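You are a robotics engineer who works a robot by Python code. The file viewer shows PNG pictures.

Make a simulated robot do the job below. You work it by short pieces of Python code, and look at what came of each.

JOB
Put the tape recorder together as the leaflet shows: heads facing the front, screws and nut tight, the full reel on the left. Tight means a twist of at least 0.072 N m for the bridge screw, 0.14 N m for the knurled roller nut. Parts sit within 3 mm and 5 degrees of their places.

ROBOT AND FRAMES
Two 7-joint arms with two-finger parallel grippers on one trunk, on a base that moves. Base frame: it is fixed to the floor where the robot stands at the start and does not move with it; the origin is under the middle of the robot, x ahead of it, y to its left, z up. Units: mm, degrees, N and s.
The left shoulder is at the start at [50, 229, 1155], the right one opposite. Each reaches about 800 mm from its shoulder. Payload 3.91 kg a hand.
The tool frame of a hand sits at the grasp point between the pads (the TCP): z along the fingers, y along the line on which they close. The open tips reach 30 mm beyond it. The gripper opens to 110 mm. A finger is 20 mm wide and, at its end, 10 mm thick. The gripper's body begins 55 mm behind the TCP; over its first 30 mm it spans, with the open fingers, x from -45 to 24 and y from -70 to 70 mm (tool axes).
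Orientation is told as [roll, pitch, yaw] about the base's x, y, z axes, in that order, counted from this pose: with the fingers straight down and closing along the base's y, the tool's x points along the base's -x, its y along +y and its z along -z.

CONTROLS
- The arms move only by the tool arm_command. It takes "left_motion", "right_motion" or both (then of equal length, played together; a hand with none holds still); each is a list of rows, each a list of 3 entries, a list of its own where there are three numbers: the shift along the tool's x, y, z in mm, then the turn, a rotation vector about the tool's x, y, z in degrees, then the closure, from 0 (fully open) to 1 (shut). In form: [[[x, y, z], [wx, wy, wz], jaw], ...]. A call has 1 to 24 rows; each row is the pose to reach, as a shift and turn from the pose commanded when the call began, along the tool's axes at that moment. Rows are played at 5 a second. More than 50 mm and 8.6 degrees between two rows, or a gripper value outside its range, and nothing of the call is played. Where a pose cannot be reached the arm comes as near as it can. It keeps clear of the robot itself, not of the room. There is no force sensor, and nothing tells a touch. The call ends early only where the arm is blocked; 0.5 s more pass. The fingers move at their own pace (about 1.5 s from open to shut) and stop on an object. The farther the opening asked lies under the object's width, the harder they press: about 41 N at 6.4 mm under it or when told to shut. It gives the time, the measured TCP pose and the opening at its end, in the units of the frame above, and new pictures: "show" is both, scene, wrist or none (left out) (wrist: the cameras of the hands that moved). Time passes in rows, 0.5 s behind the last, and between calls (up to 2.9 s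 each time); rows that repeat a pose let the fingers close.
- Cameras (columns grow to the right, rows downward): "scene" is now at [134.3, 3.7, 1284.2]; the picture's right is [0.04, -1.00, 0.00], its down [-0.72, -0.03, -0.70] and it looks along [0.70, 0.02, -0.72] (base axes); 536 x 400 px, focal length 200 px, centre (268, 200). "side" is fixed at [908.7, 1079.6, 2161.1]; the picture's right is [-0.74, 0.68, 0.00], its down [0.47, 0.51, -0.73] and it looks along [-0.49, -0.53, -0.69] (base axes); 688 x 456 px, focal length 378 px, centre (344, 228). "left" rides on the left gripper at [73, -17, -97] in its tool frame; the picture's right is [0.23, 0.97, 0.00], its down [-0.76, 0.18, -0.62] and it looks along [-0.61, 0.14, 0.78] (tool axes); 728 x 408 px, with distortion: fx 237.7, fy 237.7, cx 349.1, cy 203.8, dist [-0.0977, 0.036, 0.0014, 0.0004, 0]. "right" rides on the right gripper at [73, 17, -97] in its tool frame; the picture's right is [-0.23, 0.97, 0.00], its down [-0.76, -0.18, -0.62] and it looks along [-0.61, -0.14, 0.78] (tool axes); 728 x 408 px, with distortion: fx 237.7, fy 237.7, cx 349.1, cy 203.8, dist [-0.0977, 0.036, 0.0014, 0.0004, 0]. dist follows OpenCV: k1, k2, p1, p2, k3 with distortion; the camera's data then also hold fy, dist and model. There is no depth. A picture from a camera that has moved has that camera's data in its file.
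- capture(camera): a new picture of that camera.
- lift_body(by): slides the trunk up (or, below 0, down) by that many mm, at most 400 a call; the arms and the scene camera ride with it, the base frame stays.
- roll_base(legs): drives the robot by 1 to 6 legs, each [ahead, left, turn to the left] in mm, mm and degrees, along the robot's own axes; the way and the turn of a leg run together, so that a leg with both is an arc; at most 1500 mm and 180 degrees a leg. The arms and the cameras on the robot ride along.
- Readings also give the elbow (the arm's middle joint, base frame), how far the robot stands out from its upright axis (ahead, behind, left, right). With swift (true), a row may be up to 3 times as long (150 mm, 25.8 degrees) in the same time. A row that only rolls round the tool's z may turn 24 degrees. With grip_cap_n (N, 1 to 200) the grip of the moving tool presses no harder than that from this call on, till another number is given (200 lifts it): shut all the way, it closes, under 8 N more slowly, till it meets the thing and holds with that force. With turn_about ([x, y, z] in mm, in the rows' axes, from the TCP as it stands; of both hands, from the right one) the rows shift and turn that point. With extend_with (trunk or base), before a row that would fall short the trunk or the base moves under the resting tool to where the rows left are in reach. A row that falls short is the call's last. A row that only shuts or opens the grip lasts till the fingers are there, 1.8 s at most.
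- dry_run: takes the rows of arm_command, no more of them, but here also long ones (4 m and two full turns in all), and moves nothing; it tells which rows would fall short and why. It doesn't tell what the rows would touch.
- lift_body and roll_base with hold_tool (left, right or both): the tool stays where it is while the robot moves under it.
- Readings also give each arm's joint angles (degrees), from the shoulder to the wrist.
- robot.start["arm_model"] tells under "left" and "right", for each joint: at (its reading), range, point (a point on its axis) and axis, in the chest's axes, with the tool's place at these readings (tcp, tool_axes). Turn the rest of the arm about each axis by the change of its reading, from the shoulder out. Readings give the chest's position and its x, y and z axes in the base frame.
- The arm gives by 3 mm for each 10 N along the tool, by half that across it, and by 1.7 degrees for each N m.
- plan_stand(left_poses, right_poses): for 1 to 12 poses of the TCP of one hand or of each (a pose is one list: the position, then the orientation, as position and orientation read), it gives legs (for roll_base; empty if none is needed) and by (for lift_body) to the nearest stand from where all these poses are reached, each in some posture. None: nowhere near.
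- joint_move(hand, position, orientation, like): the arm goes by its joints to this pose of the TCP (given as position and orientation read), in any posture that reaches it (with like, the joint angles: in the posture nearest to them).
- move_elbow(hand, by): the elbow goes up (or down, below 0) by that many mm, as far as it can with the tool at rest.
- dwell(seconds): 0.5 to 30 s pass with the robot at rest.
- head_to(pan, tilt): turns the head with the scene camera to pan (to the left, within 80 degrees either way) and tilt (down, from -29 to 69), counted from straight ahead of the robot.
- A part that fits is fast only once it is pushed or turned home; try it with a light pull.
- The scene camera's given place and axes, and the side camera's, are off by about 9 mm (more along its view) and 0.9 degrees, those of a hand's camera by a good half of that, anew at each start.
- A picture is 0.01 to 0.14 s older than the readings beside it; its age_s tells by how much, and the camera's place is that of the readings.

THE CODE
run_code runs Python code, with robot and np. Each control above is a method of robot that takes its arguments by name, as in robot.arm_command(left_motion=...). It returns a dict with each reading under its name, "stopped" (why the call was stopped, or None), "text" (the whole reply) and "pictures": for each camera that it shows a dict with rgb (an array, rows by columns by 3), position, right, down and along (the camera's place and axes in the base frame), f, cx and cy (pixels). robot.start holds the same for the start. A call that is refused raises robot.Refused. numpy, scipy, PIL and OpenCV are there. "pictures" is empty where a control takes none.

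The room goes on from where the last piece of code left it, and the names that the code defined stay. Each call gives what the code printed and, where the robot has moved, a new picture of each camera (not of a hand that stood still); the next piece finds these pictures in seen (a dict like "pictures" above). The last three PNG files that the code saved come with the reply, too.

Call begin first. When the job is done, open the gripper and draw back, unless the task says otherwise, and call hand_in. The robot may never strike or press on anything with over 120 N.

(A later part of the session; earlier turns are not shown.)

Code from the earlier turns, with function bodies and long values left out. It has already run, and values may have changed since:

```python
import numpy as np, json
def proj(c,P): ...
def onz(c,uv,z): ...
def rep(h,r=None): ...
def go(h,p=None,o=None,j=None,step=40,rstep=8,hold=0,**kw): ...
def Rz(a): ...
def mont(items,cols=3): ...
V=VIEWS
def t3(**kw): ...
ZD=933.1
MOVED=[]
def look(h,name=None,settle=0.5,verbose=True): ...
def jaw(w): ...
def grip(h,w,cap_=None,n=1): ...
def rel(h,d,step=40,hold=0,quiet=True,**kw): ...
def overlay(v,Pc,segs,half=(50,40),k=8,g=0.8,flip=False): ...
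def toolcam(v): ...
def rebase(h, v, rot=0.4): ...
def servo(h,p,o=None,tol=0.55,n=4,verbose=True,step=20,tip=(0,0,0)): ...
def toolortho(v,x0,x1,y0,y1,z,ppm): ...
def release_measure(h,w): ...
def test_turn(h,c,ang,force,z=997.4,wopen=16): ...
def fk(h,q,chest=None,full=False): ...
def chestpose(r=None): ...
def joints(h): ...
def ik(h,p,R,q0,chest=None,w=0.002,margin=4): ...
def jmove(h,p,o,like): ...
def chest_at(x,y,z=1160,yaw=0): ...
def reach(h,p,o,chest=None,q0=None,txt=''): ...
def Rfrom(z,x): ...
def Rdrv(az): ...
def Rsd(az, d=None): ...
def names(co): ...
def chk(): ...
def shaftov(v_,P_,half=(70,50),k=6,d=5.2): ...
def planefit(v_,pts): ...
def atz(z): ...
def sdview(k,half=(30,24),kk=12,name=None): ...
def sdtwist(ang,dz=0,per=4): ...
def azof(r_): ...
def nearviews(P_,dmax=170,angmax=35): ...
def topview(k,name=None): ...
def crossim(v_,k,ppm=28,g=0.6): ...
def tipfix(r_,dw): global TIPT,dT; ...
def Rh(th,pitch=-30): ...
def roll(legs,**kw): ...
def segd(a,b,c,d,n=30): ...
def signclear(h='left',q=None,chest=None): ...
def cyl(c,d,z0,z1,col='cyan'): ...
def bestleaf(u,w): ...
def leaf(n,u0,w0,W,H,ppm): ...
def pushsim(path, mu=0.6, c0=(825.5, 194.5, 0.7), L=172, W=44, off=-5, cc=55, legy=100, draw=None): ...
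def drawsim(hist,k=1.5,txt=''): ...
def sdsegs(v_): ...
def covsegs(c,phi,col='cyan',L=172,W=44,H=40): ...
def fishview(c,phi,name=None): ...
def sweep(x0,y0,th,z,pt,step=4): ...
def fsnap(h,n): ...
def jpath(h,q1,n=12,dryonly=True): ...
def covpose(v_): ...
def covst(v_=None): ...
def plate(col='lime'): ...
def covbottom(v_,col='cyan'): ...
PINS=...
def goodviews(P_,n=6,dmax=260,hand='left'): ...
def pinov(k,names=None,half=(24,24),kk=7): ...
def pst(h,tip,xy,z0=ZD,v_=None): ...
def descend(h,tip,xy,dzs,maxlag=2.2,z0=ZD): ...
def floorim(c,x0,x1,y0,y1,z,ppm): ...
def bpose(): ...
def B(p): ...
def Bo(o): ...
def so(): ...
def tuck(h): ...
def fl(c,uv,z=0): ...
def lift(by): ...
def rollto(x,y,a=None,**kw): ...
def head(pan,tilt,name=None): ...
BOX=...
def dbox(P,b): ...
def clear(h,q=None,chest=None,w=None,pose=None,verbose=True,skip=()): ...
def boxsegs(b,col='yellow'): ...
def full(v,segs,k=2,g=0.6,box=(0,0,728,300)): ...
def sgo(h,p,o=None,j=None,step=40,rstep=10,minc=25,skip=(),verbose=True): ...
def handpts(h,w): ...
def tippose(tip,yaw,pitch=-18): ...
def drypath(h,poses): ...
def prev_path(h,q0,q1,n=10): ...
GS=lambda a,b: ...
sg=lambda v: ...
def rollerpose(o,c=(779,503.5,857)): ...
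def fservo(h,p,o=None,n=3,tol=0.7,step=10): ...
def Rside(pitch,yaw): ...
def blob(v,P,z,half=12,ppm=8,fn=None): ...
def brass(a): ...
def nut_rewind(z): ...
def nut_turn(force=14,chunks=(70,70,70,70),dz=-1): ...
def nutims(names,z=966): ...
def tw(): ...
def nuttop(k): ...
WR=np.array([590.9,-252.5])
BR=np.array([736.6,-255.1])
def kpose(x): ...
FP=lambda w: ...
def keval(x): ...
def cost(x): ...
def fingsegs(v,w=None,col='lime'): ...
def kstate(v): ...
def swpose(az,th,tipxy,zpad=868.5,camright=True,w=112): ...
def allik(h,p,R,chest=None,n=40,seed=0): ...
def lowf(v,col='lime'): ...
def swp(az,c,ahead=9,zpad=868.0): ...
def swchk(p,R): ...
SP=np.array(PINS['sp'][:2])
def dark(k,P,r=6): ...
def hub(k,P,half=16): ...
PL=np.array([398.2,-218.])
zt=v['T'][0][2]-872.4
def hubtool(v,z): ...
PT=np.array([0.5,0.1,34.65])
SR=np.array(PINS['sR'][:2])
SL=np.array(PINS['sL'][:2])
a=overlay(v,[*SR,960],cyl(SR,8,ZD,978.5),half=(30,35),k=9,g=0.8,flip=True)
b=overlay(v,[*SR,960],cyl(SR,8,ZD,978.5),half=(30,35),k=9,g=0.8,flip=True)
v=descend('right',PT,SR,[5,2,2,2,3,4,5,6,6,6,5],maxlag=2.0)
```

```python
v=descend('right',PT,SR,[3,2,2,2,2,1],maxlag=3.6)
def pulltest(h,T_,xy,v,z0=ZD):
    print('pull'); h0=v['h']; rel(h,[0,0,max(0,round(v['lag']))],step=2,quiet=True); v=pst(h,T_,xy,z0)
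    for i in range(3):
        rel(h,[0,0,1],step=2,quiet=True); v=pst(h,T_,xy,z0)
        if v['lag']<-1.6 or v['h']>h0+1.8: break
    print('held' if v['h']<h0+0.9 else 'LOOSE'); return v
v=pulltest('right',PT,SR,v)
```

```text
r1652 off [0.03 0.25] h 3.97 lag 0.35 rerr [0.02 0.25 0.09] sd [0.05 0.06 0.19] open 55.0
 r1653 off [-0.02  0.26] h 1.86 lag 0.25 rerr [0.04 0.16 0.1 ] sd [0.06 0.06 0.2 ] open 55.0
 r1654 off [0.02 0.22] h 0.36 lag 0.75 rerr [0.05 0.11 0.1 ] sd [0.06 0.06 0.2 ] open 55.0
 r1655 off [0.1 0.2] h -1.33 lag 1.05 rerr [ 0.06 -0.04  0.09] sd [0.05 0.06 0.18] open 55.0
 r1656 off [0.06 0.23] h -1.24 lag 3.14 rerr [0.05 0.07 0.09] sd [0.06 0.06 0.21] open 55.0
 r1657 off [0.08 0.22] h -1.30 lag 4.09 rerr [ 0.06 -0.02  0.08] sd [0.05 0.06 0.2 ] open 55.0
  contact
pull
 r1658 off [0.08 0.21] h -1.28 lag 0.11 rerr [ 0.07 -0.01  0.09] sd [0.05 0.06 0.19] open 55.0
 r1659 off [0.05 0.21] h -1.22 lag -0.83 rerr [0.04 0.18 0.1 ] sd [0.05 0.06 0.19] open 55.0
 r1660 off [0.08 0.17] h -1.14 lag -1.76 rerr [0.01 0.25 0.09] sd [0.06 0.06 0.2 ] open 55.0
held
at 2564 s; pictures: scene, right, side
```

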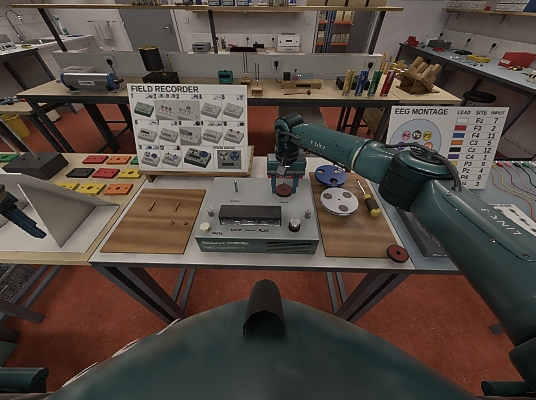

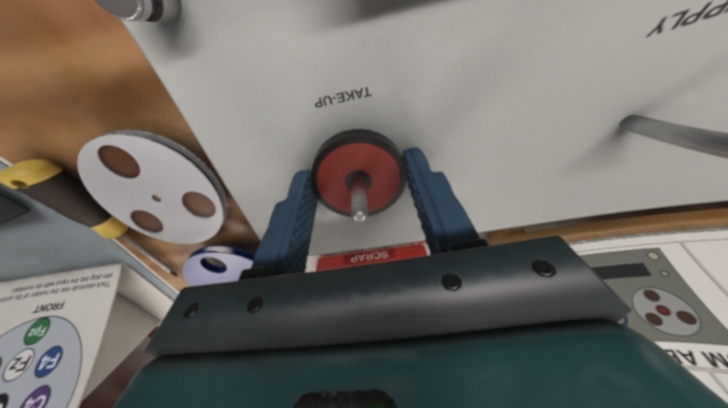

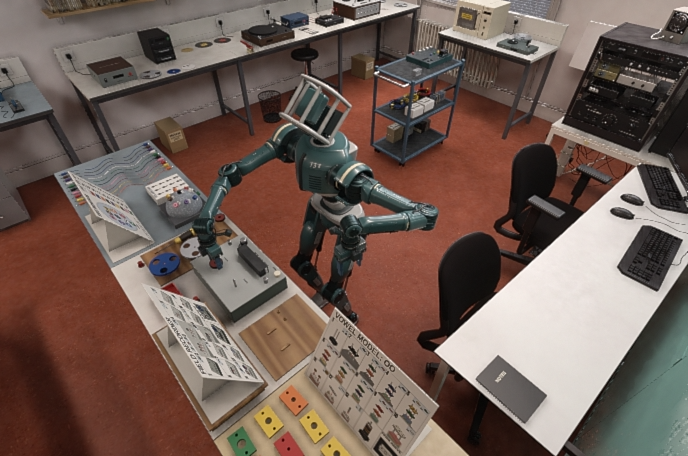

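```python
rel('right',[0,0,-2],step=2,quiet=True); grip('right',70,None,3)
rel('right',[0,0,40],step=12,quiet=True); v=look('right','pr0',verbose=False); rel('right',[0,0,45],step=25,quiet=True)
BOX['platSR']=([554,-83,933],[610,-27,947]); MOVED.append(([545,-90,925],[618,-20,950]))
PL=np.array([396.5,-380.8])
go('right',[*PL,1050],[0,0,0],quiet=True)
go('right',[*PL,945],[0,0,-90],quiet=True); v=look('right','pm0'); clear('right')
go('right',[*PL,945],[0,0,-20],quiet=True); v=look('right','pm1'); clear('right')
obs={k:hub(k,[*PL,871.5],18) for k in ('pm0','pm1')}; print(t3(**obs))
mont([overlay(k,[*PL,868],cyl(PL,55,857.3,871.5,'yellow'),half=(60,55),k=5,g=0.6,flip=True) for k in ('pm0','pm1')],2).save('a.png')
```

```text
pm0: 3 feats (1 ok), 0 labels []; tcp [ 396.53 -380.7   946.07] o [ -0.15   0.   -89.95] d=[ 0.03  0.19 -0.24  0.02  0.03  0.02] sd=[0.61 0.63 0.57] vs cmd [0.03 0.1  1.07]
  clear [(44, 'fing', 'platR'), (58, 'fing', 'boardR'), (59, 'body', 'eeghead'), (65, 'fing', 'ours'), (78, 'fing', 'eeghead'), (79, 'wrist', 'eeghead')] elbow [ 140. -523. 1197.]
no features
  clear [(43, 'fing', 'platR'), (44, 'body', 'eeghead'), (55, 'fing', 'eeghead'), (57, 'fing', 'boardR'), (65, 'fing', 'ours'), (79, 'wrist', 'eeghead')] elbow [ 140. -523. 1196.]
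(array([ 396.45, -380.05,  873.61]), array([0.1, 0.1]))
at 2577 s; pictures: scene, right, side, a.png
```

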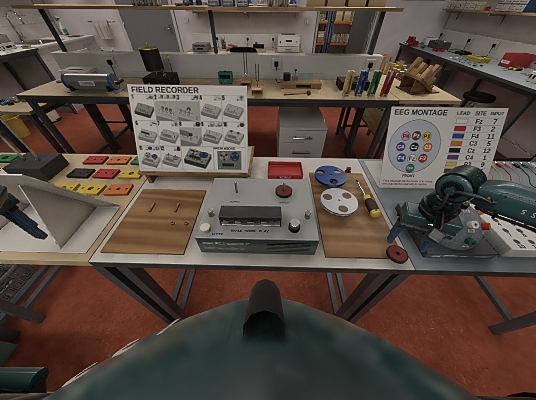

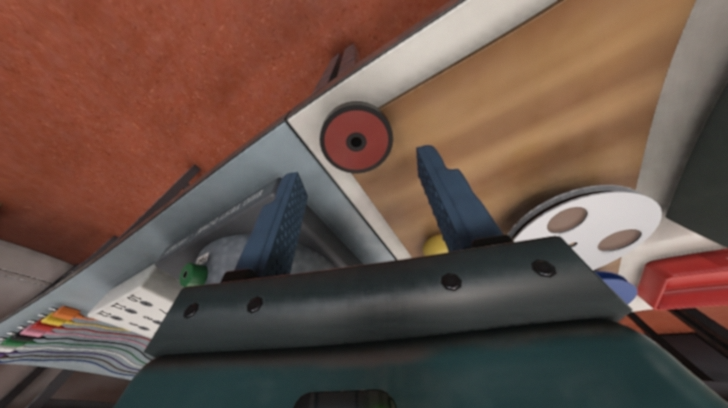

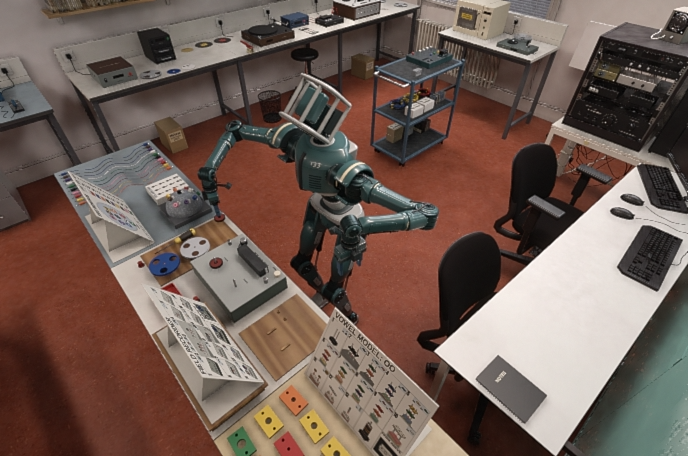

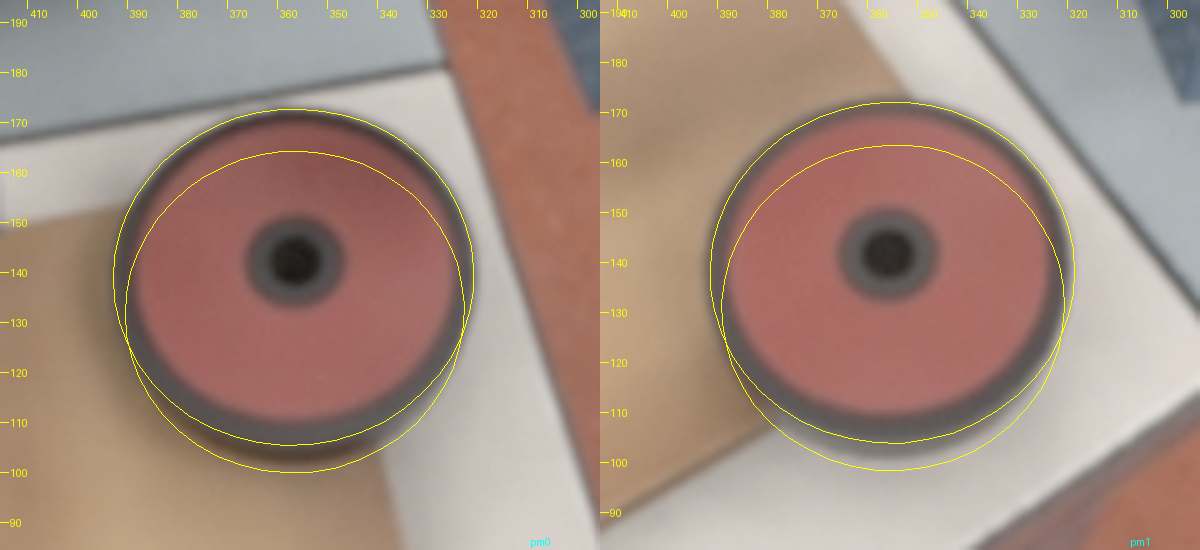

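```python
PL=np.array([396.7,-380.5]); FOFF={}
go('right',[*PL,925],[0,0,0],j=jaw(68),quiet=True)
v=fservo('right',[*PL,892],[0,0,0],step=8); clear('right')
grip('right',0,20,4); v=fsnap('right','pm4'); print(v['open'],v['T'][0]); zt=v['T'][0][2]-872
b=toolortho(v,-35,35,-35,35,zt,8)
rel('right',[0,0,20],step=7,quiet=True); v=fsnap('right','pm5')
mont([b,toolortho(v,-35,35,-35,35,zt,8)],2).save('a.png')
print(zt,hubtool(V['pm4'],zt),hubtool(V['pm5'],zt))
MOVED.append(([365,-412,850],[430,-350,880])); del BOX['platR']
go('right',[420,-340,1060],[0,0,0],step=30,quiet=True); go('right',[460,-150,1060],[0,0,0],quiet=True); rep('right')
```

```text
err [0.92 2.23 0.22]
  err [-0.62 -1.33 -0.26]
  err [-0.51 -1.12 -0.2 ]
  clear [(4, 'fing', 'boardR'), (7, 'fing', 'platR'), (11, 'fing', 'ours'), (16, 'body', 'eeghead'), (43, 'fing', 'eeghead'), (50, 'wrist', 'eeghead')] elbow [ 148. -518. 1185.]
54.3 [ 396.44 -381.27  892.19]
20.186000467417557 [-0.5  -0.01 20.19] [-0.47  0.01 20.19]
right t=2588.3 p=[ 460.  -148.6 1060.7] o=[-0.1 -0.1  0.1] open=54.3 err=[0.  1.4 0.7] rerr=[-0.1 -0.1  0.1] stop=None
at 2588 s; pictures: scene, right, side, a.png
```

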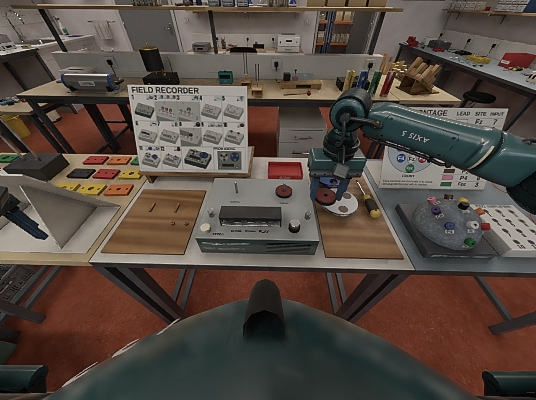

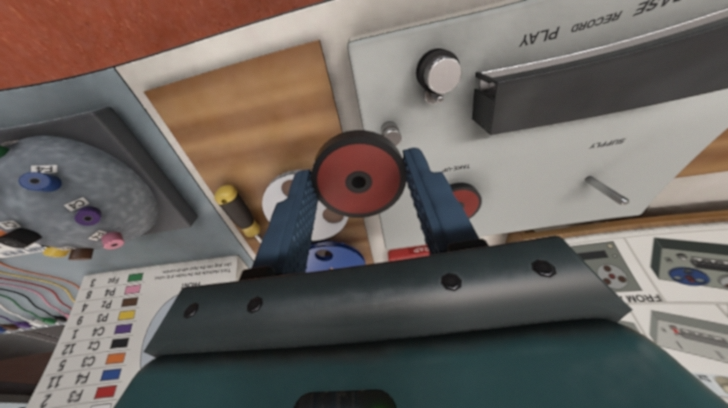

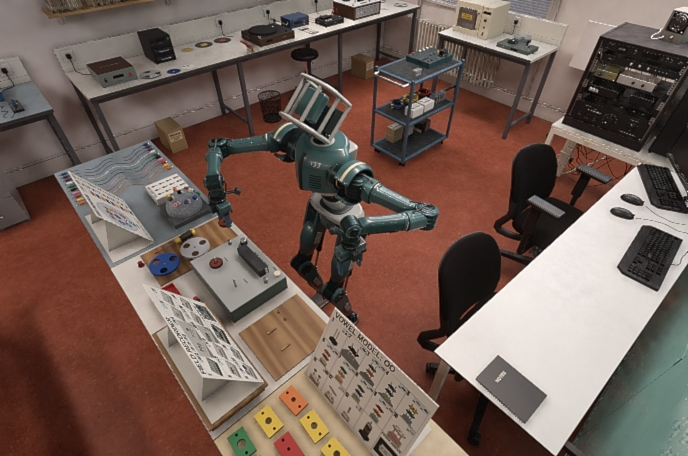

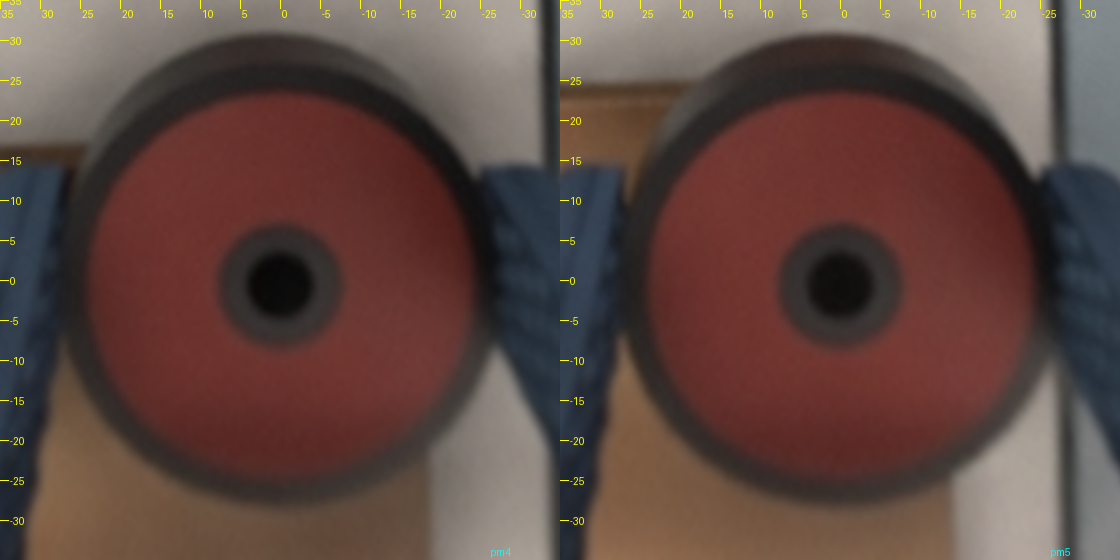

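```python
PT=np.array([-0.3,0,33.8])
rollto(110,-30,0)
go('right',[SL[0]+35,SL[1]-10,1050],[0,0,0],quiet=True); clear('right')
v=look('right','sl0')
a=overlay(v,[*SL,960],cyl(SL,8,ZD,978.5),half=(30,35),k=9,g=0.8,flip=True); a.save('a.png')
```

```text
None []
stands out [517.0, 295.0, 596.0, 464.0] base [104.6, -31.7, -0.2] chest [108.4, -31.5, 1230.2]
  clear [(42, 'fing', 'spL'), (81, 'fing', 'deck'), (90, 'fing', 'leaf0'), (97, 'body', 'leaf1'), (106, 'fing', 'platSR'), (108, 'wrist', 'leaf1')] elbow [ 451. -160. 1223.]
sl0: 228 feats (146 ok), 4 labels [0.1 0.1 0.1 0.1]; tcp [ 617.97   89.98 1047.15] o [ 0.01 -0.09 -0.12] d=[-0.21  0.28 -0.88 -0.06 -0.01  0.06] sd=[0.11 0.07 0.1 ] vs cmd [-1.33 -1.32 -2.85]
at 2592 s; pictures: scene, right, left, side, a.png
```

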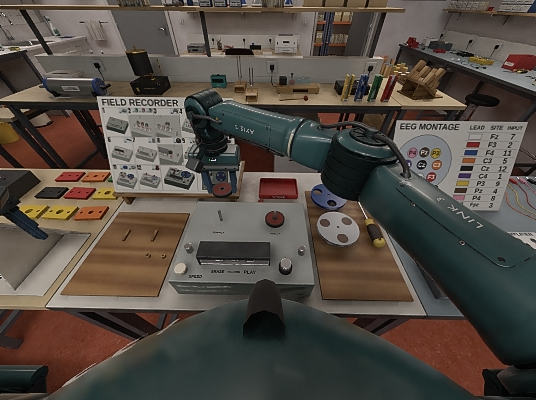

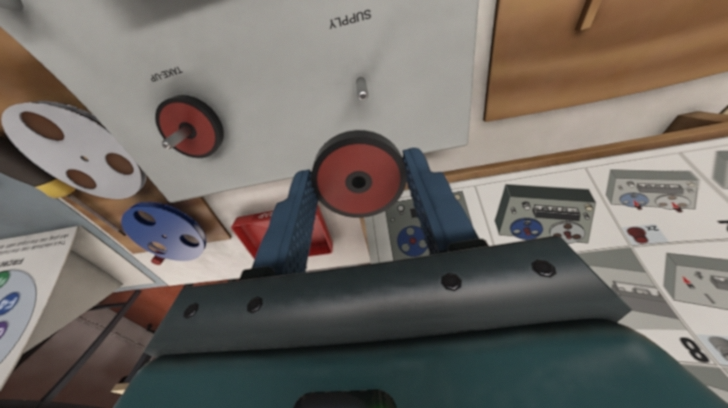

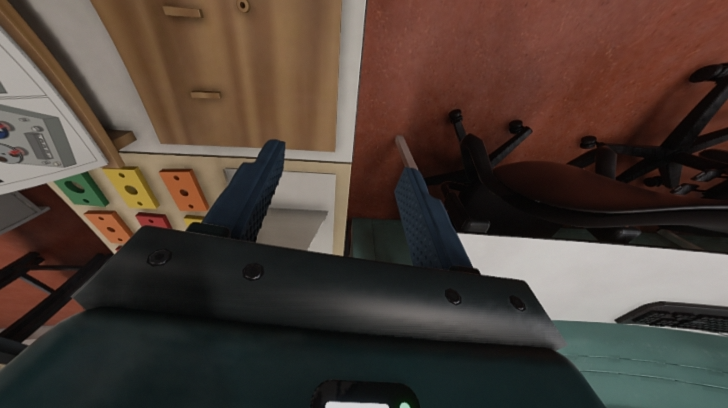

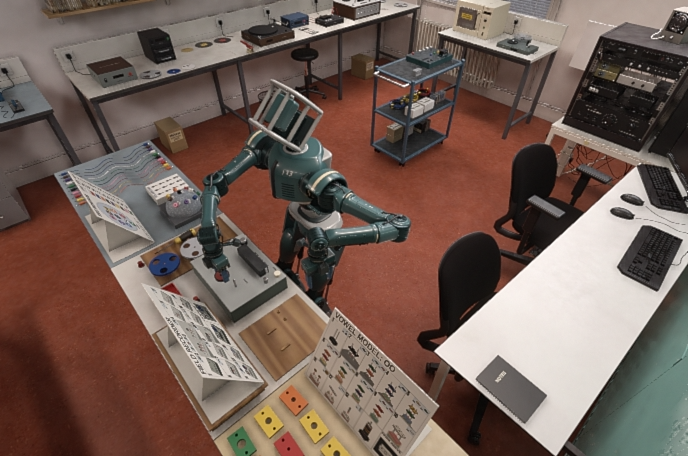

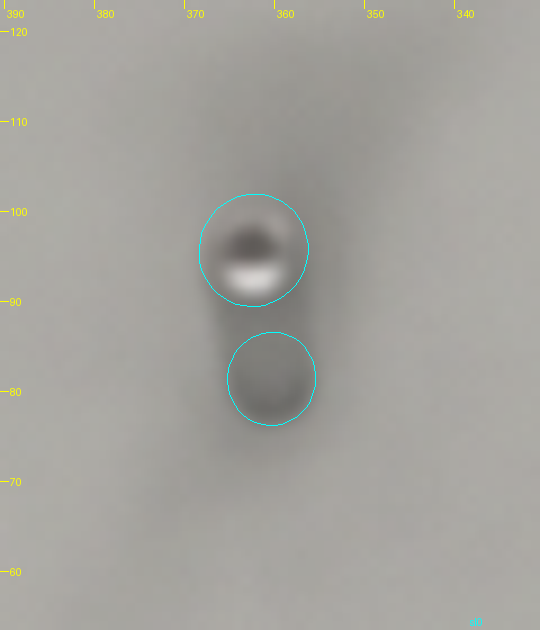

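```python
v=servo('right',[*SL,982],[0,0,0],tip=PT,tol=.45,n=6,step=15)
v=descend('right',PT,SL,[2,2,2,3,4,5,6,6,6,5,3,2],maxlag=2.0)
```

```text
r1664 err [-1.21 -1.17 -3.29] rerr [ 0.   -0.09 -0.13] sd [0.07 0.06 0.1 ] open 54.3
 r1665 err [-0.3   0.   -0.32] rerr [-0.  -0.1 -0.1] sd [0.07 0.06 0.11] open 54.3
 r1666 off [ 0.42 -0.25] h 46.97 lag 0.39 rerr [-0.01 -0.11 -0.12] sd [0.07 0.06 0.11] open 54.3
 r1667 off [ 1.12 -0.13] h 45.11 lag 0.53 rerr [ 0.01 -0.07 -0.12] sd [0.07 0.06 0.1 ] open 54.3
 r1668 off [ 0.72 -0.06] h 44.47 lag 1.89 rerr [ 0.01 -0.04 -0.11] sd [0.07 0.06 0.1 ] open 54.3
 r1669 off [ 0.24 -0.02] h 41.08 lag 1.50 rerr [ 0.01 -0.1  -0.12] sd [0.06 0.06 0.1 ] open 54.3
 r1670 off [0.21 0.03] h 37.72 lag 2.14 rerr [-0.02  0.05 -0.09] sd [0.06 0.06 0.1 ] open 54.3
  contact
at 2601 s; pictures: scene, right, side
```

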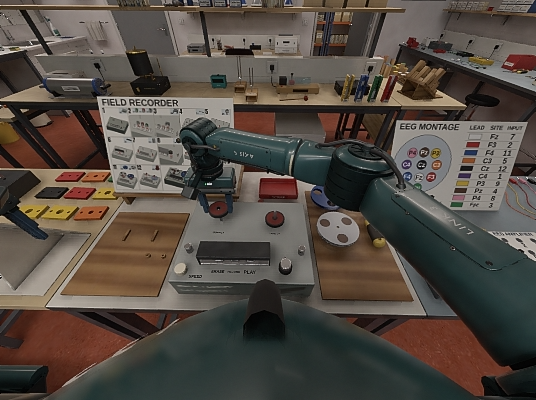

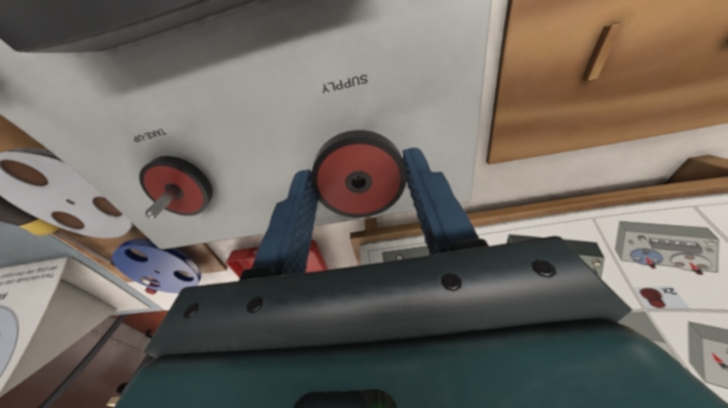

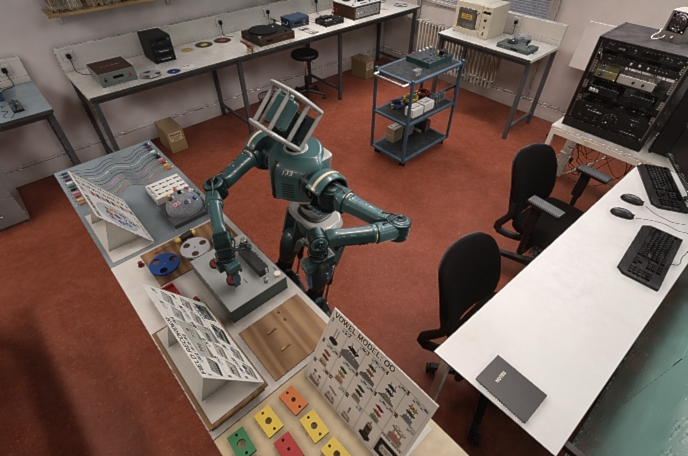

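```python
rel('right',[-1,0,0],step=2,quiet=True); v=pst('right',PT,SL)
v=descend('right',PT,SL,[4,5,6,6,5,4,3],maxlag=2.5)
```

```text
r1671 off [ 0.12 -0.23] h 36.54 lag 0.96 rerr [ 0.02 -0.07 -0.13] sd [0.06 0.06 0.1 ] open 54.3
 r1672 off [ 0.2  -0.09] h 33.27 lag 1.69 rerr [ 0.    0.08 -0.09] sd [0.06 0.06 0.1 ] open 54.3
 r1673 off [ 0.19 -0.18] h 28.04 lag 1.46 rerr [ 0.03  0.03 -0.08] sd [0.06 0.06 0.09] open 54.3
 r1674 off [ 0.19 -0.11] h 22.60 lag 2.02 rerr [-0.01  0.05 -0.07] sd [0.05 0.06 0.09] open 54.3
 r1675 off [ 0.14 -0.27] h 15.64 lag 1.07 rerr [-0.01 -0.03 -0.12] sd [0.05 0.06 0.09] open 54.3
 r1676 off [ 0.19 -0.11] h 10.87 lag 1.29 rerr [ 0.01 -0.06 -0.12] sd [0.05 0.05 0.08] open 54.3
 r1677 off [ 0.19 -0.16] h 6.63 lag 1.05 rerr [-0.01 -0.07 -0.11] sd [0.04 0.05 0.08] open 54.3
 r1678 off [ 0.18 -0.15] h 3.96 lag 1.38 rerr [ 0.01 -0.05 -0.1 ] sd [0.04 0.05 0.08] open 54.3
at 2611 s; pictures: scene, right, side
```

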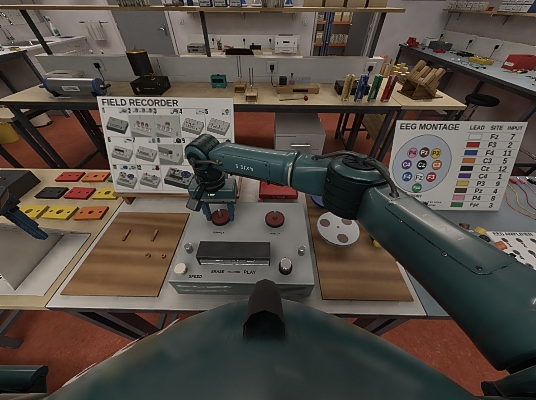

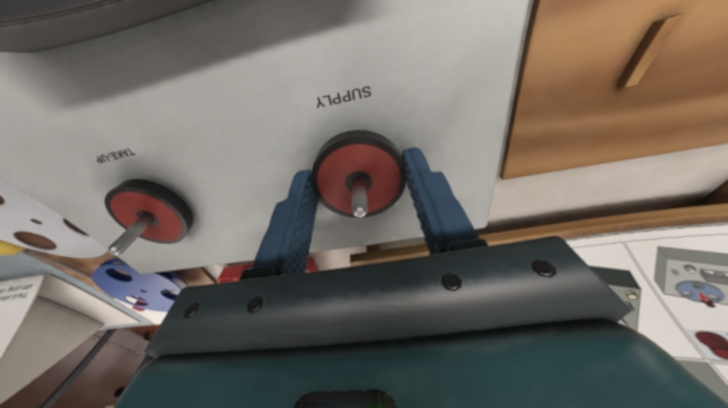

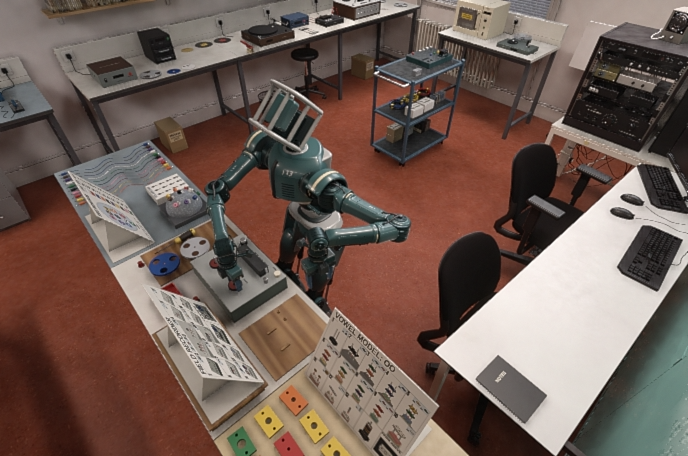

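```python
v=descend('right',PT,SL,[2,2,2,1,1],maxlag=4.4)
rel('right',[0,0,-0],quiet=True) if False else None
v=pulltest('right',PT,SL,v)
```

```text
r1679 off [ 0.18 -0.1 ] h 1.77 lag 1.19 rerr [ 0.   -0.06 -0.11] sd [0.04 0.05 0.08] open 54.3
 r1680 off [ 0.18 -0.2 ] h 0.13 lag 1.55 rerr [-0.01 -0.09 -0.13] sd [0.04 0.05 0.08] open 54.3
 r1681 off [ 0.18 -0.19] h 0.14 lag 3.56 rerr [ 0.01 -0.11 -0.12] sd [0.04 0.05 0.08] open 54.3
 r1682 off [ 0.17 -0.19] h 0.11 lag 4.53 rerr [-0.   -0.11 -0.13] sd [0.04 0.05 0.08] open 54.3
  contact
pull
 r1683 off [ 0.21 -0.2 ] h 2.09 lag 1.51 rerr [-0.01 -0.09 -0.12] sd [0.04 0.05 0.08] open 54.3
 r1684 off [ 0.18 -0.14] h 3.12 lag 1.54 rerr [-0.   -0.09 -0.11] sd [0.04 0.05 0.08] open 54.3
LOOSE
at 2617 s; pictures: scene, side
```

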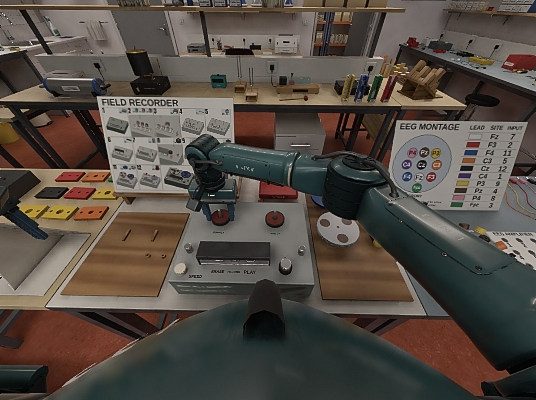

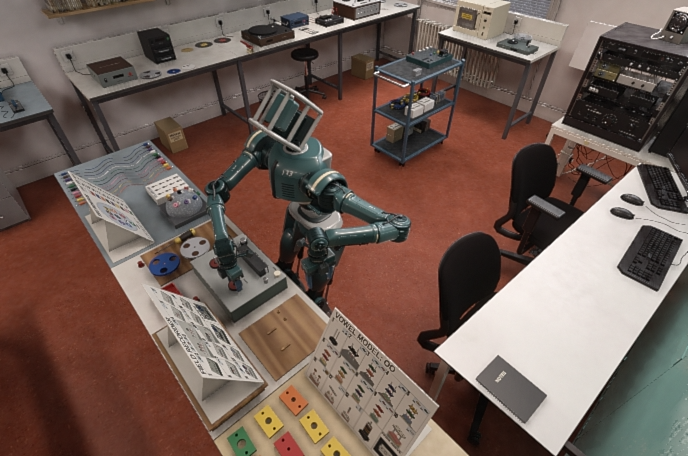

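```python
rebase('right',v)
v=descend('right',PT,SL,[3,2,2,1],maxlag=4.8)
v=pulltest('right',PT,SL,v)
```

```text
r1685 off [ 0.13 -0.27] h 0.13 lag 0.01 rerr [-0.   -0.06 -0.11] sd [0.05 0.05 0.08] open 54.3
 r1686 off [ 0.14 -0.26] h 0.11 lag 1.99 rerr [ 0.01 -0.08 -0.12] sd [0.05 0.06 0.08] open 54.3
 r1687 off [ 0.15 -0.25] h 0.12 lag 3.99 rerr [ 0.02 -0.1  -0.12] sd [0.05 0.05 0.08] open 54.3
 r1688 off [ 0.15 -0.24] h 0.11 lag 4.99 rerr [ 0.   -0.17 -0.13] sd [0.04 0.05 0.08] open 54.3
  contact
pull
 r1689 off [ 0.17 -0.25] h 0.11 lag -0.02 rerr [-0.01 -0.12 -0.12] sd [0.04 0.05 0.08] open 54.3
 r1690 off [ 0.16 -0.27] h 1.10 lag -0.02 rerr [-0.01 -0.07 -0.12] sd [0.04 0.05 0.08] open 54.3
 r1691 off [ 0.2  -0.23] h 2.07 lag -0.06 rerr [-0.01 -0.08 -0.11] sd [0.04 0.05 0.08] open 54.3
LOOSE
at 2624 s; pictures: scene, side
```

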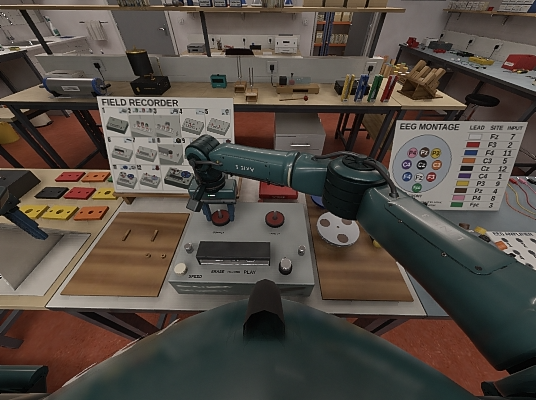

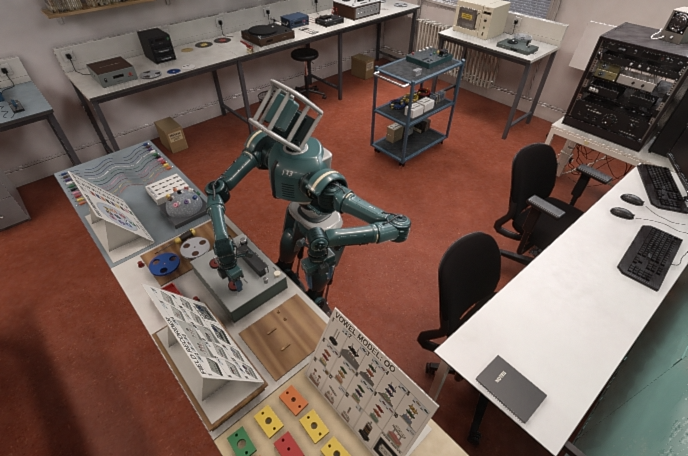

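```python
grip('right',0,35,2)
v=descend('right',PT,SL,[2,3,3,2],maxlag=7.5)
robot.dwell(seconds=1.0); v=pst('right',PT,SL)
rel('right',[0,0,4],step=2,quiet=True); v=pst('right',PT,SL)
v=pulltest('right',PT,SL,v)
```

```text
r1692 off [ 0.12 -0.28] h 0.13 lag 0.01 rerr [ 0.   -0.06 -0.12] sd [0.04 0.05 0.08] open 54.4
 r1693 off [ 0.12 -0.26] h 0.14 lag 3.02 rerr [ 0.03 -0.06 -0.11] sd [0.04 0.05 0.08] open 54.4
 r1694 off [ 0.14 -0.26] h 0.12 lag 5.99 rerr [ 0.02 -0.1  -0.13] sd [0.04 0.05 0.08] open 54.4
 r1695 off [ 0.15 -0.24] h 0.11 lag 7.99 rerr [ 0.03 -0.16 -0.12] sd [0.04 0.05 0.08] open 54.4
  contact
 r1696 off [ 0.17 -0.22] h 0.11 lag 7.99 rerr [ 0.01 -0.22 -0.13] sd [0.04 0.05 0.08] open 54.4
 r1697 off [ 0.19 -0.22] h 0.14 lag 4.02 rerr [ 0.   -0.21 -0.13] sd [0.04 0.05 0.08] open 54.4
pull
 r1698 off [ 0.18 -0.21] h 0.15 lag 0.03 rerr [-0.   -0.14 -0.12] sd [0.04 0.05 0.08] open 54.4
 r1699 off [ 0.13 -0.25] h 0.15 lag -0.97 rerr [-0.   -0.07 -0.11] sd [0.04 0.05 0.08] open 54.4
 r1700 off [ 0.17 -0.25] h 1.13 lag -0.99 rerr [-0.   -0.1  -0.12] sd [0.04 0.05 0.08] open 54.4
 r1701 off [ 0.12 -0.18] h 3.36 lag 0.24 rerr [ 0.05 -0.12 -0.09] sd [0.05 0.05 0.09] open 54.4
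LOOSE
at 2635 s; pictures: scene, side
```

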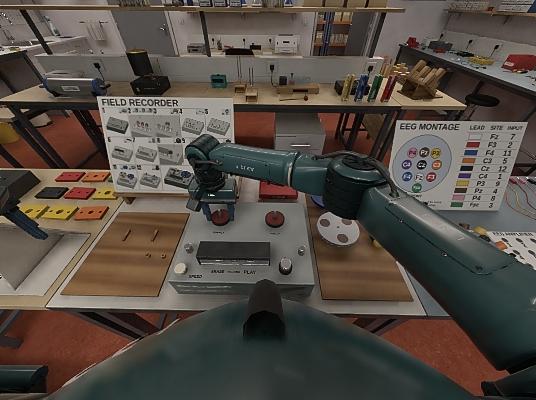

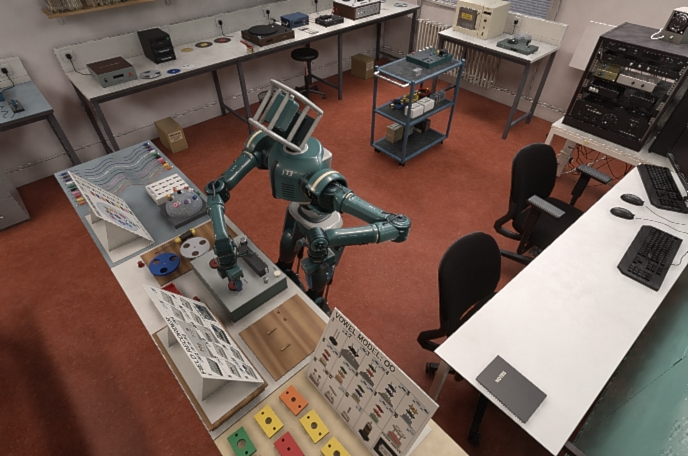

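```python
v=descend('right',PT,SL,[2,2],maxlag=1.5); grip('right',68,20,3)
rel('right',[0,0,40],step=12,quiet=True); v=look('right','pq0',verbose=False); rel('right',[0,0,25],step=25,quiet=True)
BOX['platSL']=([556,73,933],[612,129,947]); MOVED.append(([548,66,925],[620,137,950]))
go('right',[*SR,1032],[0,0,0],quiet=True); v=look('right','pq1',verbose=False)
print('tops', t3(pq0=proj(V['pq0'],[*SL,947]),pq1=proj(V['pq1'],[*SL,947]))[0])
SRc=SR+[0.3,0.2]
v=servo('right',[*SRc,967],[0,0,0],tol=.45,n=5,step=12)
grip('right',0,15,4); PT=np.array([0,0,33.9]); v=pst('right',PT,SRc)
for i in range(3):
    rel('right',[0,0,1],step=2,quiet=True); v=pst('right',PT,SRc)
    if v['lag']<-2.2 or v['h']>2: break
```

```text
r1702 off [ 0.17 -0.24] h 0.93 lag -0.19 rerr [-0.01 -0.08 -0.11] sd [0.04 0.05 0.08] open 54.4
 r1703 off [ 0.14 -0.23] h 0.10 lag 0.98 rerr [-0.02 -0.12 -0.11] sd [0.04 0.05 0.08] open 54.4
tops [584.3 101.3 947. ]
 r1704 err [ 0.46 -0.36 -0.19] rerr [-0.01 -0.12 -0.11] sd [0.05 0.06 0.2 ] open 68.2
 r1705 err [ 0.57 -0.44 -0.05] rerr [-0.01 -0.14 -0.13] sd [0.06 0.06 0.2 ] open 68.2
 r1706 err [-0.45 -0.5  -0.14] rerr [-0.01 -0.14 -0.12] sd [0.06 0.06 0.2 ] open 68.2
 r1707 err [-0.42 -0.47 -0.07] rerr [-0.02 -0.14 -0.12] sd [0.06 0.07 0.21] open 68.2
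 r1708 err [-0.43 -0.45 -0.13] rerr [-0.01 -0.14 -0.12] sd [0.05 0.06 0.19] open 68.2
 r1709 off [-0.35 -0.41] h -0.03 lag 0.09 rerr [-0.01 -0.15 -0.12] sd [0.05 0.06 0.19] open 55.1
 r1710 off [-0.44  0.38] h 0.83 lag -0.05 rerr [-0.05 -0.12 -0.12] sd [0.06 0.06 0.2 ] open 55.1
 r1711 off [-0.4   0.36] h 1.71 lag -0.17 rerr [-0.03 -0.15 -0.13] sd [0.05 0.06 0.19] open 55.1
 r1712 off [-0.37  0.31] h 2.67 lag -0.21 rerr [-0.01 -0.14 -0.13] sd [0.05 0.06 0.2 ] open 55.1
at 2653 s; pictures: scene, right, side
```

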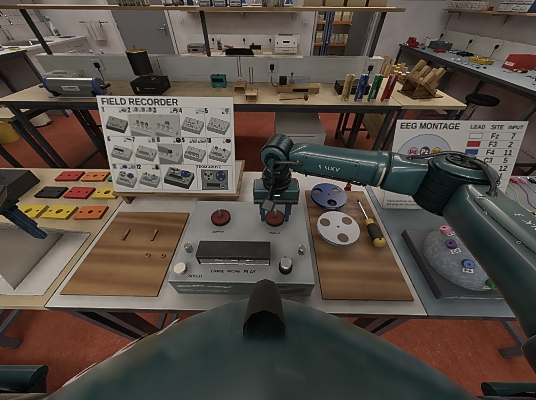

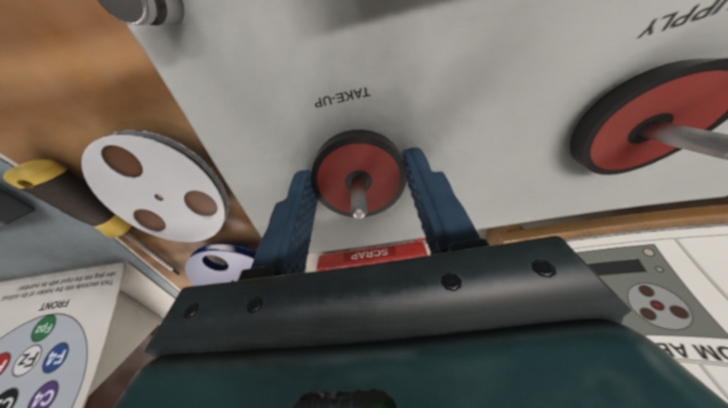

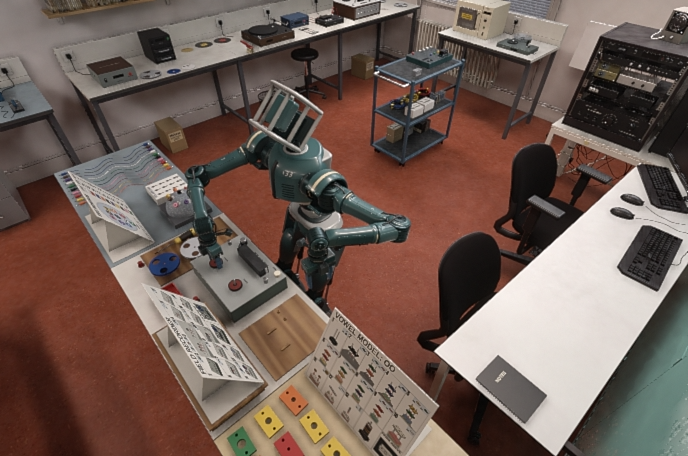

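```python
v=descend('right',PT,SRc,[2,2],maxlag=0.9); grip('right',68,20,3)
rel('right',[0,0,65],step=15,quiet=True)
go('right',[*SP,1032],[0,0,-10],j=jaw(38),quiet=True); clear('right')
v=servo('right',[*SP,985],[0,0,-10],tol=.45,n=2,step=15); print(v['sd'])
```

```text
r1713 off [-0.32  0.23] h 1.37 lag 0.50 rerr [-0.02 -0.15 -0.13] sd [0.05 0.06 0.19] open 55.1
 r1714 off [-1.08  0.14] h 0.05 lag 1.17 rerr [-0.07 -0.2  -0.13] sd [0.06 0.06 0.2 ] open 55.1
  contact
  clear [(36, 'fing', 'cover'), (56, 'fing', 'knob'), (59, 'fing', 'guideL'), (73, 'fing', 'deck'), (120, 'body', 'cover'), (121, 'wrist', 'cover')] elbow [ 439. -131. 1212.]
 r1715 err [-0.47 -0.2  -0.14] rerr [ 0.03 -0.14  0.12] sd [0.06 0.13 0.16] open 38.4
 r1716 err [-0.34 -0.24 -0.02] rerr [ 0.04 -0.12  0.1 ] sd [0.06 0.13 0.16] open 38.4
[0.06 0.13 0.16 0.02 0.04 0.02]
at 2662 s; pictures: scene, right, side
```

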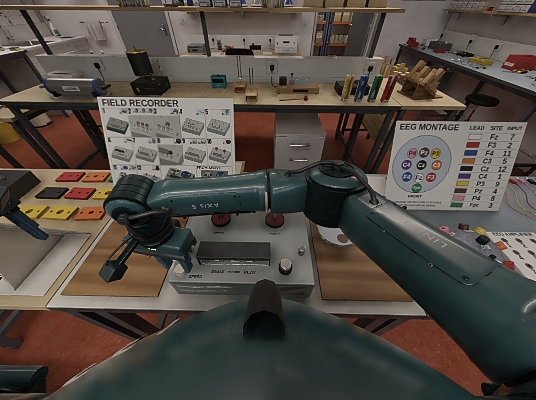

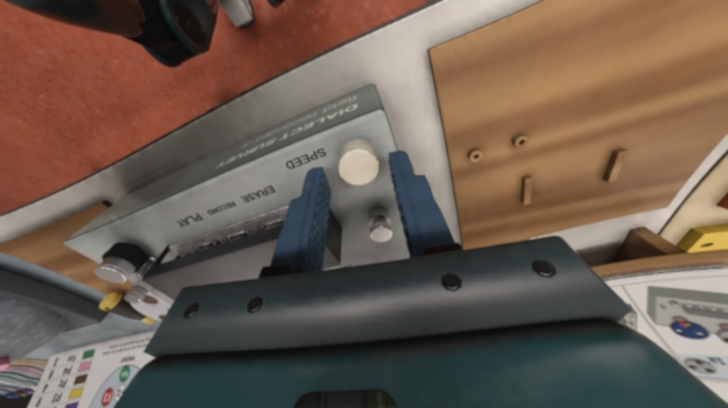

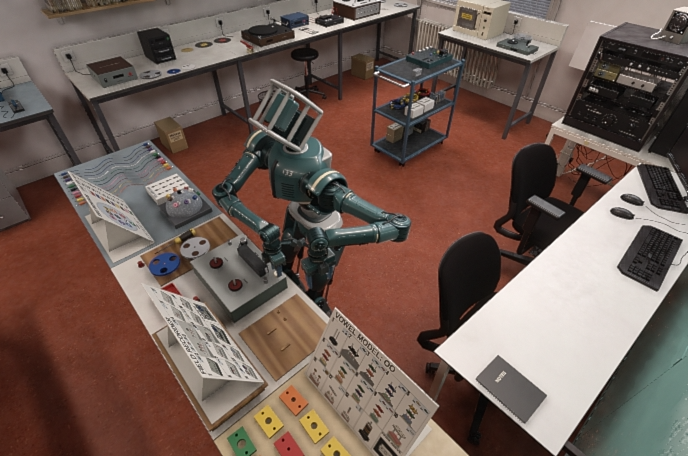

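```python
grip('right',33,None,2)
v=servo('right',[*SP,968],[0,0,-10],tol=.5,n=3,step=6); clear('right')
grip('right',0,15,4); KT=np.array([0,0,v['T'][0][2]-ZD]); v=pst('right',KT,SP)
for i in range(3):
    rel('right',[0,0,1],step=2,quiet=True); v=pst('right',KT,SP)
    if v['lag']<-1.7 or v['h']>0.8: break
```

```text
r1717 err [-1.23 -0.25  0.73] rerr [ 0.05 -0.12  0.11] sd [0.07 0.15 0.17] open 33.3
 r1718 err [ 0.27 -0.22 -0.59] rerr [ 0.03 -0.12  0.1 ] sd [0.08 0.15 0.17] open 33.3
  clear [(0, 'fing', 'knob'), (3, 'fing', 'deck'), (11, 'fing', 'cover'), (33, 'fing', 'guideL'), (50, 'body', 'cover'), (55, 'wrist', 'cover')] elbow [ 434. -132. 1174.]
 r1719 off [ 0.37 -0.05] h 0.06 lag 0.06 rerr [ 0.05 -0.12  0.1 ] sd [0.07 0.15 0.16] open 24.7
 r1720 off [ 0.4  -0.09] h 0.04 lag -0.96 rerr [ 0.06 -0.13  0.1 ] sd [0.08 0.16 0.17] open 24.7
 r1721 off [ 0.34 -0.03] h 0.05 lag -1.95 rerr [ 0.03 -0.08  0.11] sd [0.07 0.15 0.16] open 24.7
at 2669 s; pictures: scene, right, side
```

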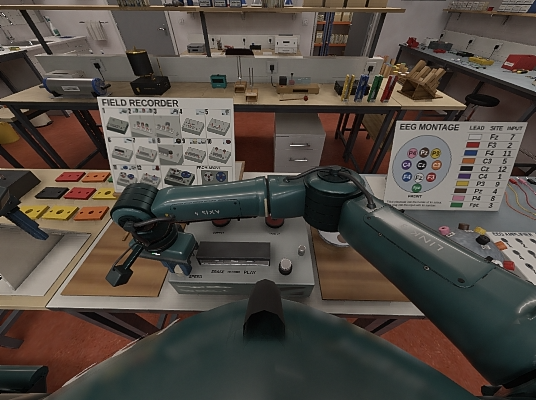

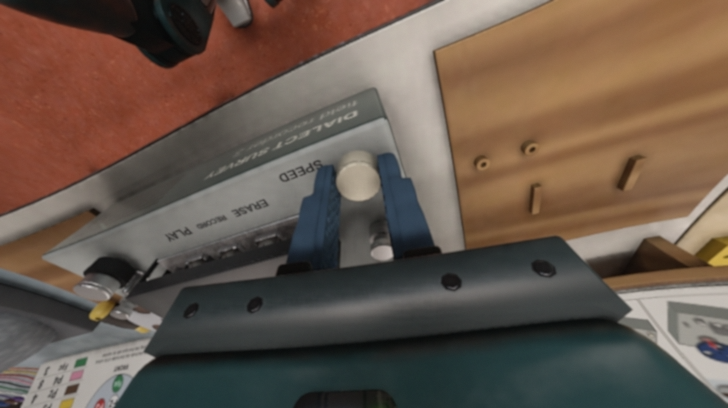

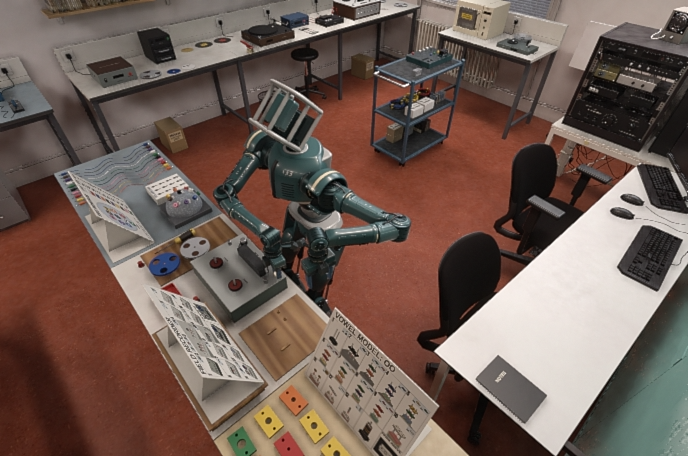

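```python
rel('right',[0,0,-2],step=2,quiet=True); grip('right',35,20,3); rel('right',[0,0,30],step=10,quiet=True); rel('right',[0,0,70],step=25,quiet=True)
go('right',[480,-230,1070],[0,0,0],quiet=True)
RR=65.; WO=44.
def rpose(h,C,al,gap=0.,lean=4.,below=9.,w=WO,R_=None):
    # C: middle of the reel's underside; al: azimuth of the left hand; gap: radial offset from touching
    a=al if h=='left' else al+180; u=Rz(a)@[1.,0,0]; t=Rz(a)@[0,1.,0]; l=np.radians(lean)
    x=u*np.cos(l)-np.array([0,0,1])*np.sin(l); z=-u*np.sin(l)-np.array([0,0,1])*np.cos(l); R=np.c_[x,np.cross(z,x),z]
    c=np.array(C,float)+u*(np.sqrt((R_ or RR)**2-(w/2)**2)+gap)
    return c-R@np.array([-10,0,31-below]),R
def segd(a,b,c,d):
    s=np.linspace(0,1,25)[:,None]; A=a+(b-a)*s; Bq=c+(d-c)*s; return np.linalg.norm(A[:,None]-Bq[None],axis=2).min()
def two(C,al,chest,lean=4,verbose=True,j7=None):
    out={}
    for h in ('left','right'):
        p,R=rpose(h,C,al,lean=lean); best=None
        for s in (-130,0,130):
            q,e=ik(h,p,R,[95,30,-90,70,-90,90,s],chest,w=0.01)
            if best is None or e<best[1]-0.5: best=(q,e)
        out[h]=(best[0],best[1],fk(h,best[0],chest,True)[2],p)
    L,Rr=out['left'],out['right']
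    d=min(segd(L[2][3],L[2][5],Rr[2][3],Rr[2][5]),segd(L[2][3],L[2][5],Rr[2][5],Rr[3]),segd(L[2][5],L[3],Rr[2][3],Rr[2][5]))
    if verbose: print(np.round(C),al,'L',np.round(L[0]).astype(int),'%.0f'%L[1],'R',np.round(Rr[0]).astype(int),'%.0f'%Rr[1],'d %.0f'%d)
    return out
for al in (45,60,120,135):
    ch=chest_at(125,-100,1230)
    two([*WR,882],al,ch); two([*SL,947],al-7,ch); two([*SL,1010],al-7,ch)
    ch=chest_at(145,-190,1215)
    two([*BR,881],al,ch); two([*SR,947],al,ch); print()
```

```text
[ 591. -252.  882.] 45 L [ 75 -15 -94  37 -95  78  97] 0 R [  80   51 -103  110 -105   69 -162] 0 d 172
[584. 101. 947.] 38 L [ 84  44 -94  83 -89  82  77] 0 R [  84  -12  -96   73  -98   81 -132] 0 d 166
[ 584.  101. 1010.] 38 L [ 91  45 -93  85 -85  88  78] 0 R [  90  -11  -92   75  -92   86 -132] 0 d 165
[ 737. -255.  881.] 45 L [ 78 -17 -86   8 -96  73  70] 32 R [  88   24 -111   78  -90   65 -168] 9 d 157
[582. -55. 947.] 45 L [ 85  41 -94  92 -90  83  96] 0 R [  86    3  -96   93  -98   82 -134] 0 d 172

[ 591. -252.  882.] 60 L [ 75  -8 -93  50 -98  78 119] 0 R [  41   45  -52  106 -121   94  168] 0 d 172
[584. 101. 947.] 53 L [ 84  48 -94  87 -90  81  92] 0 R [  84   -9  -96   73  -96   80 -150] 0 d 172
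[ 584.  101. 1010.] 53 L [ 91  49 -93  89 -85  87  93] 0 R [  90   -9  -92   75  -92   85 -149] 0 d 172
[ 737. -255.  881.] 60 L [ 78 -16 -89   8 -92  75  84] 17 R [  74   25  -86   70 -102   79  166] 0 d 169
[582. -55. 947.] 60 L [ 85  45 -93  97 -91  82 112] 0 R [  86    5  -96   92  -96   81 -152] 0 d 172

[ 591. -252.  882.] 120 L [  78   -1 -101   77 -101   73 -160] 0 R [ 75  41 -93  84 -96  75 104] 0 d 172
[584. 101. 947.] 113 L [ 80  61 -92 109 -96  78 162] 0 R [ 82 -13 -92  50 -93  82 131] 0 d 172
[ 584.  101. 1010.] 113 L [ 91  62 -93 111 -89  84 162] 0 R [ 89 -13 -91  52 -87  86 132] 0 d 172
[ 737. -255.  881.] 120 L [  95   -3 -130   55  -59   57  168] 0 R [ 78   4 -91  25 -90  79  81] 0 d 168
[582. -55. 947.] 120 L [ 115   45 -132  120  -90   58 -168] 12 R [ 83   1 -91  70 -93  84 130] 0 d 171

[ 591. -252.  882.] 135 L [  78   -2 -101   78 -103   75 -141] 0 R [ 76  37 -94  79 -95  76  88] 0 d 171
[584. 101. 947.] 128 L [ 120   49 -143  118  -91   52 -168] 16 R [ 81 -19 -90  38 -94  83 109] 1 d 172
[ 584.  101. 1010.] 128 L [ 130   51 -143  112  -69   60  168] 16 R [ 89 -19 -90  40 -87  88 110] 0 d 174
[ 737. -255.  881.] 135 L [  79    4  -97   60  -97   74 -168] 0 R [ 78  -6 -89   8 -90  79  58] 8 d 142
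[582. -55. 947.] 135 L [  86   53  -97  122  -99   79 -156] 0 R [ 84  -4 -92  62 -91  84 110] 0 d 172
at 2675 s; pictures: scene, right, side
```

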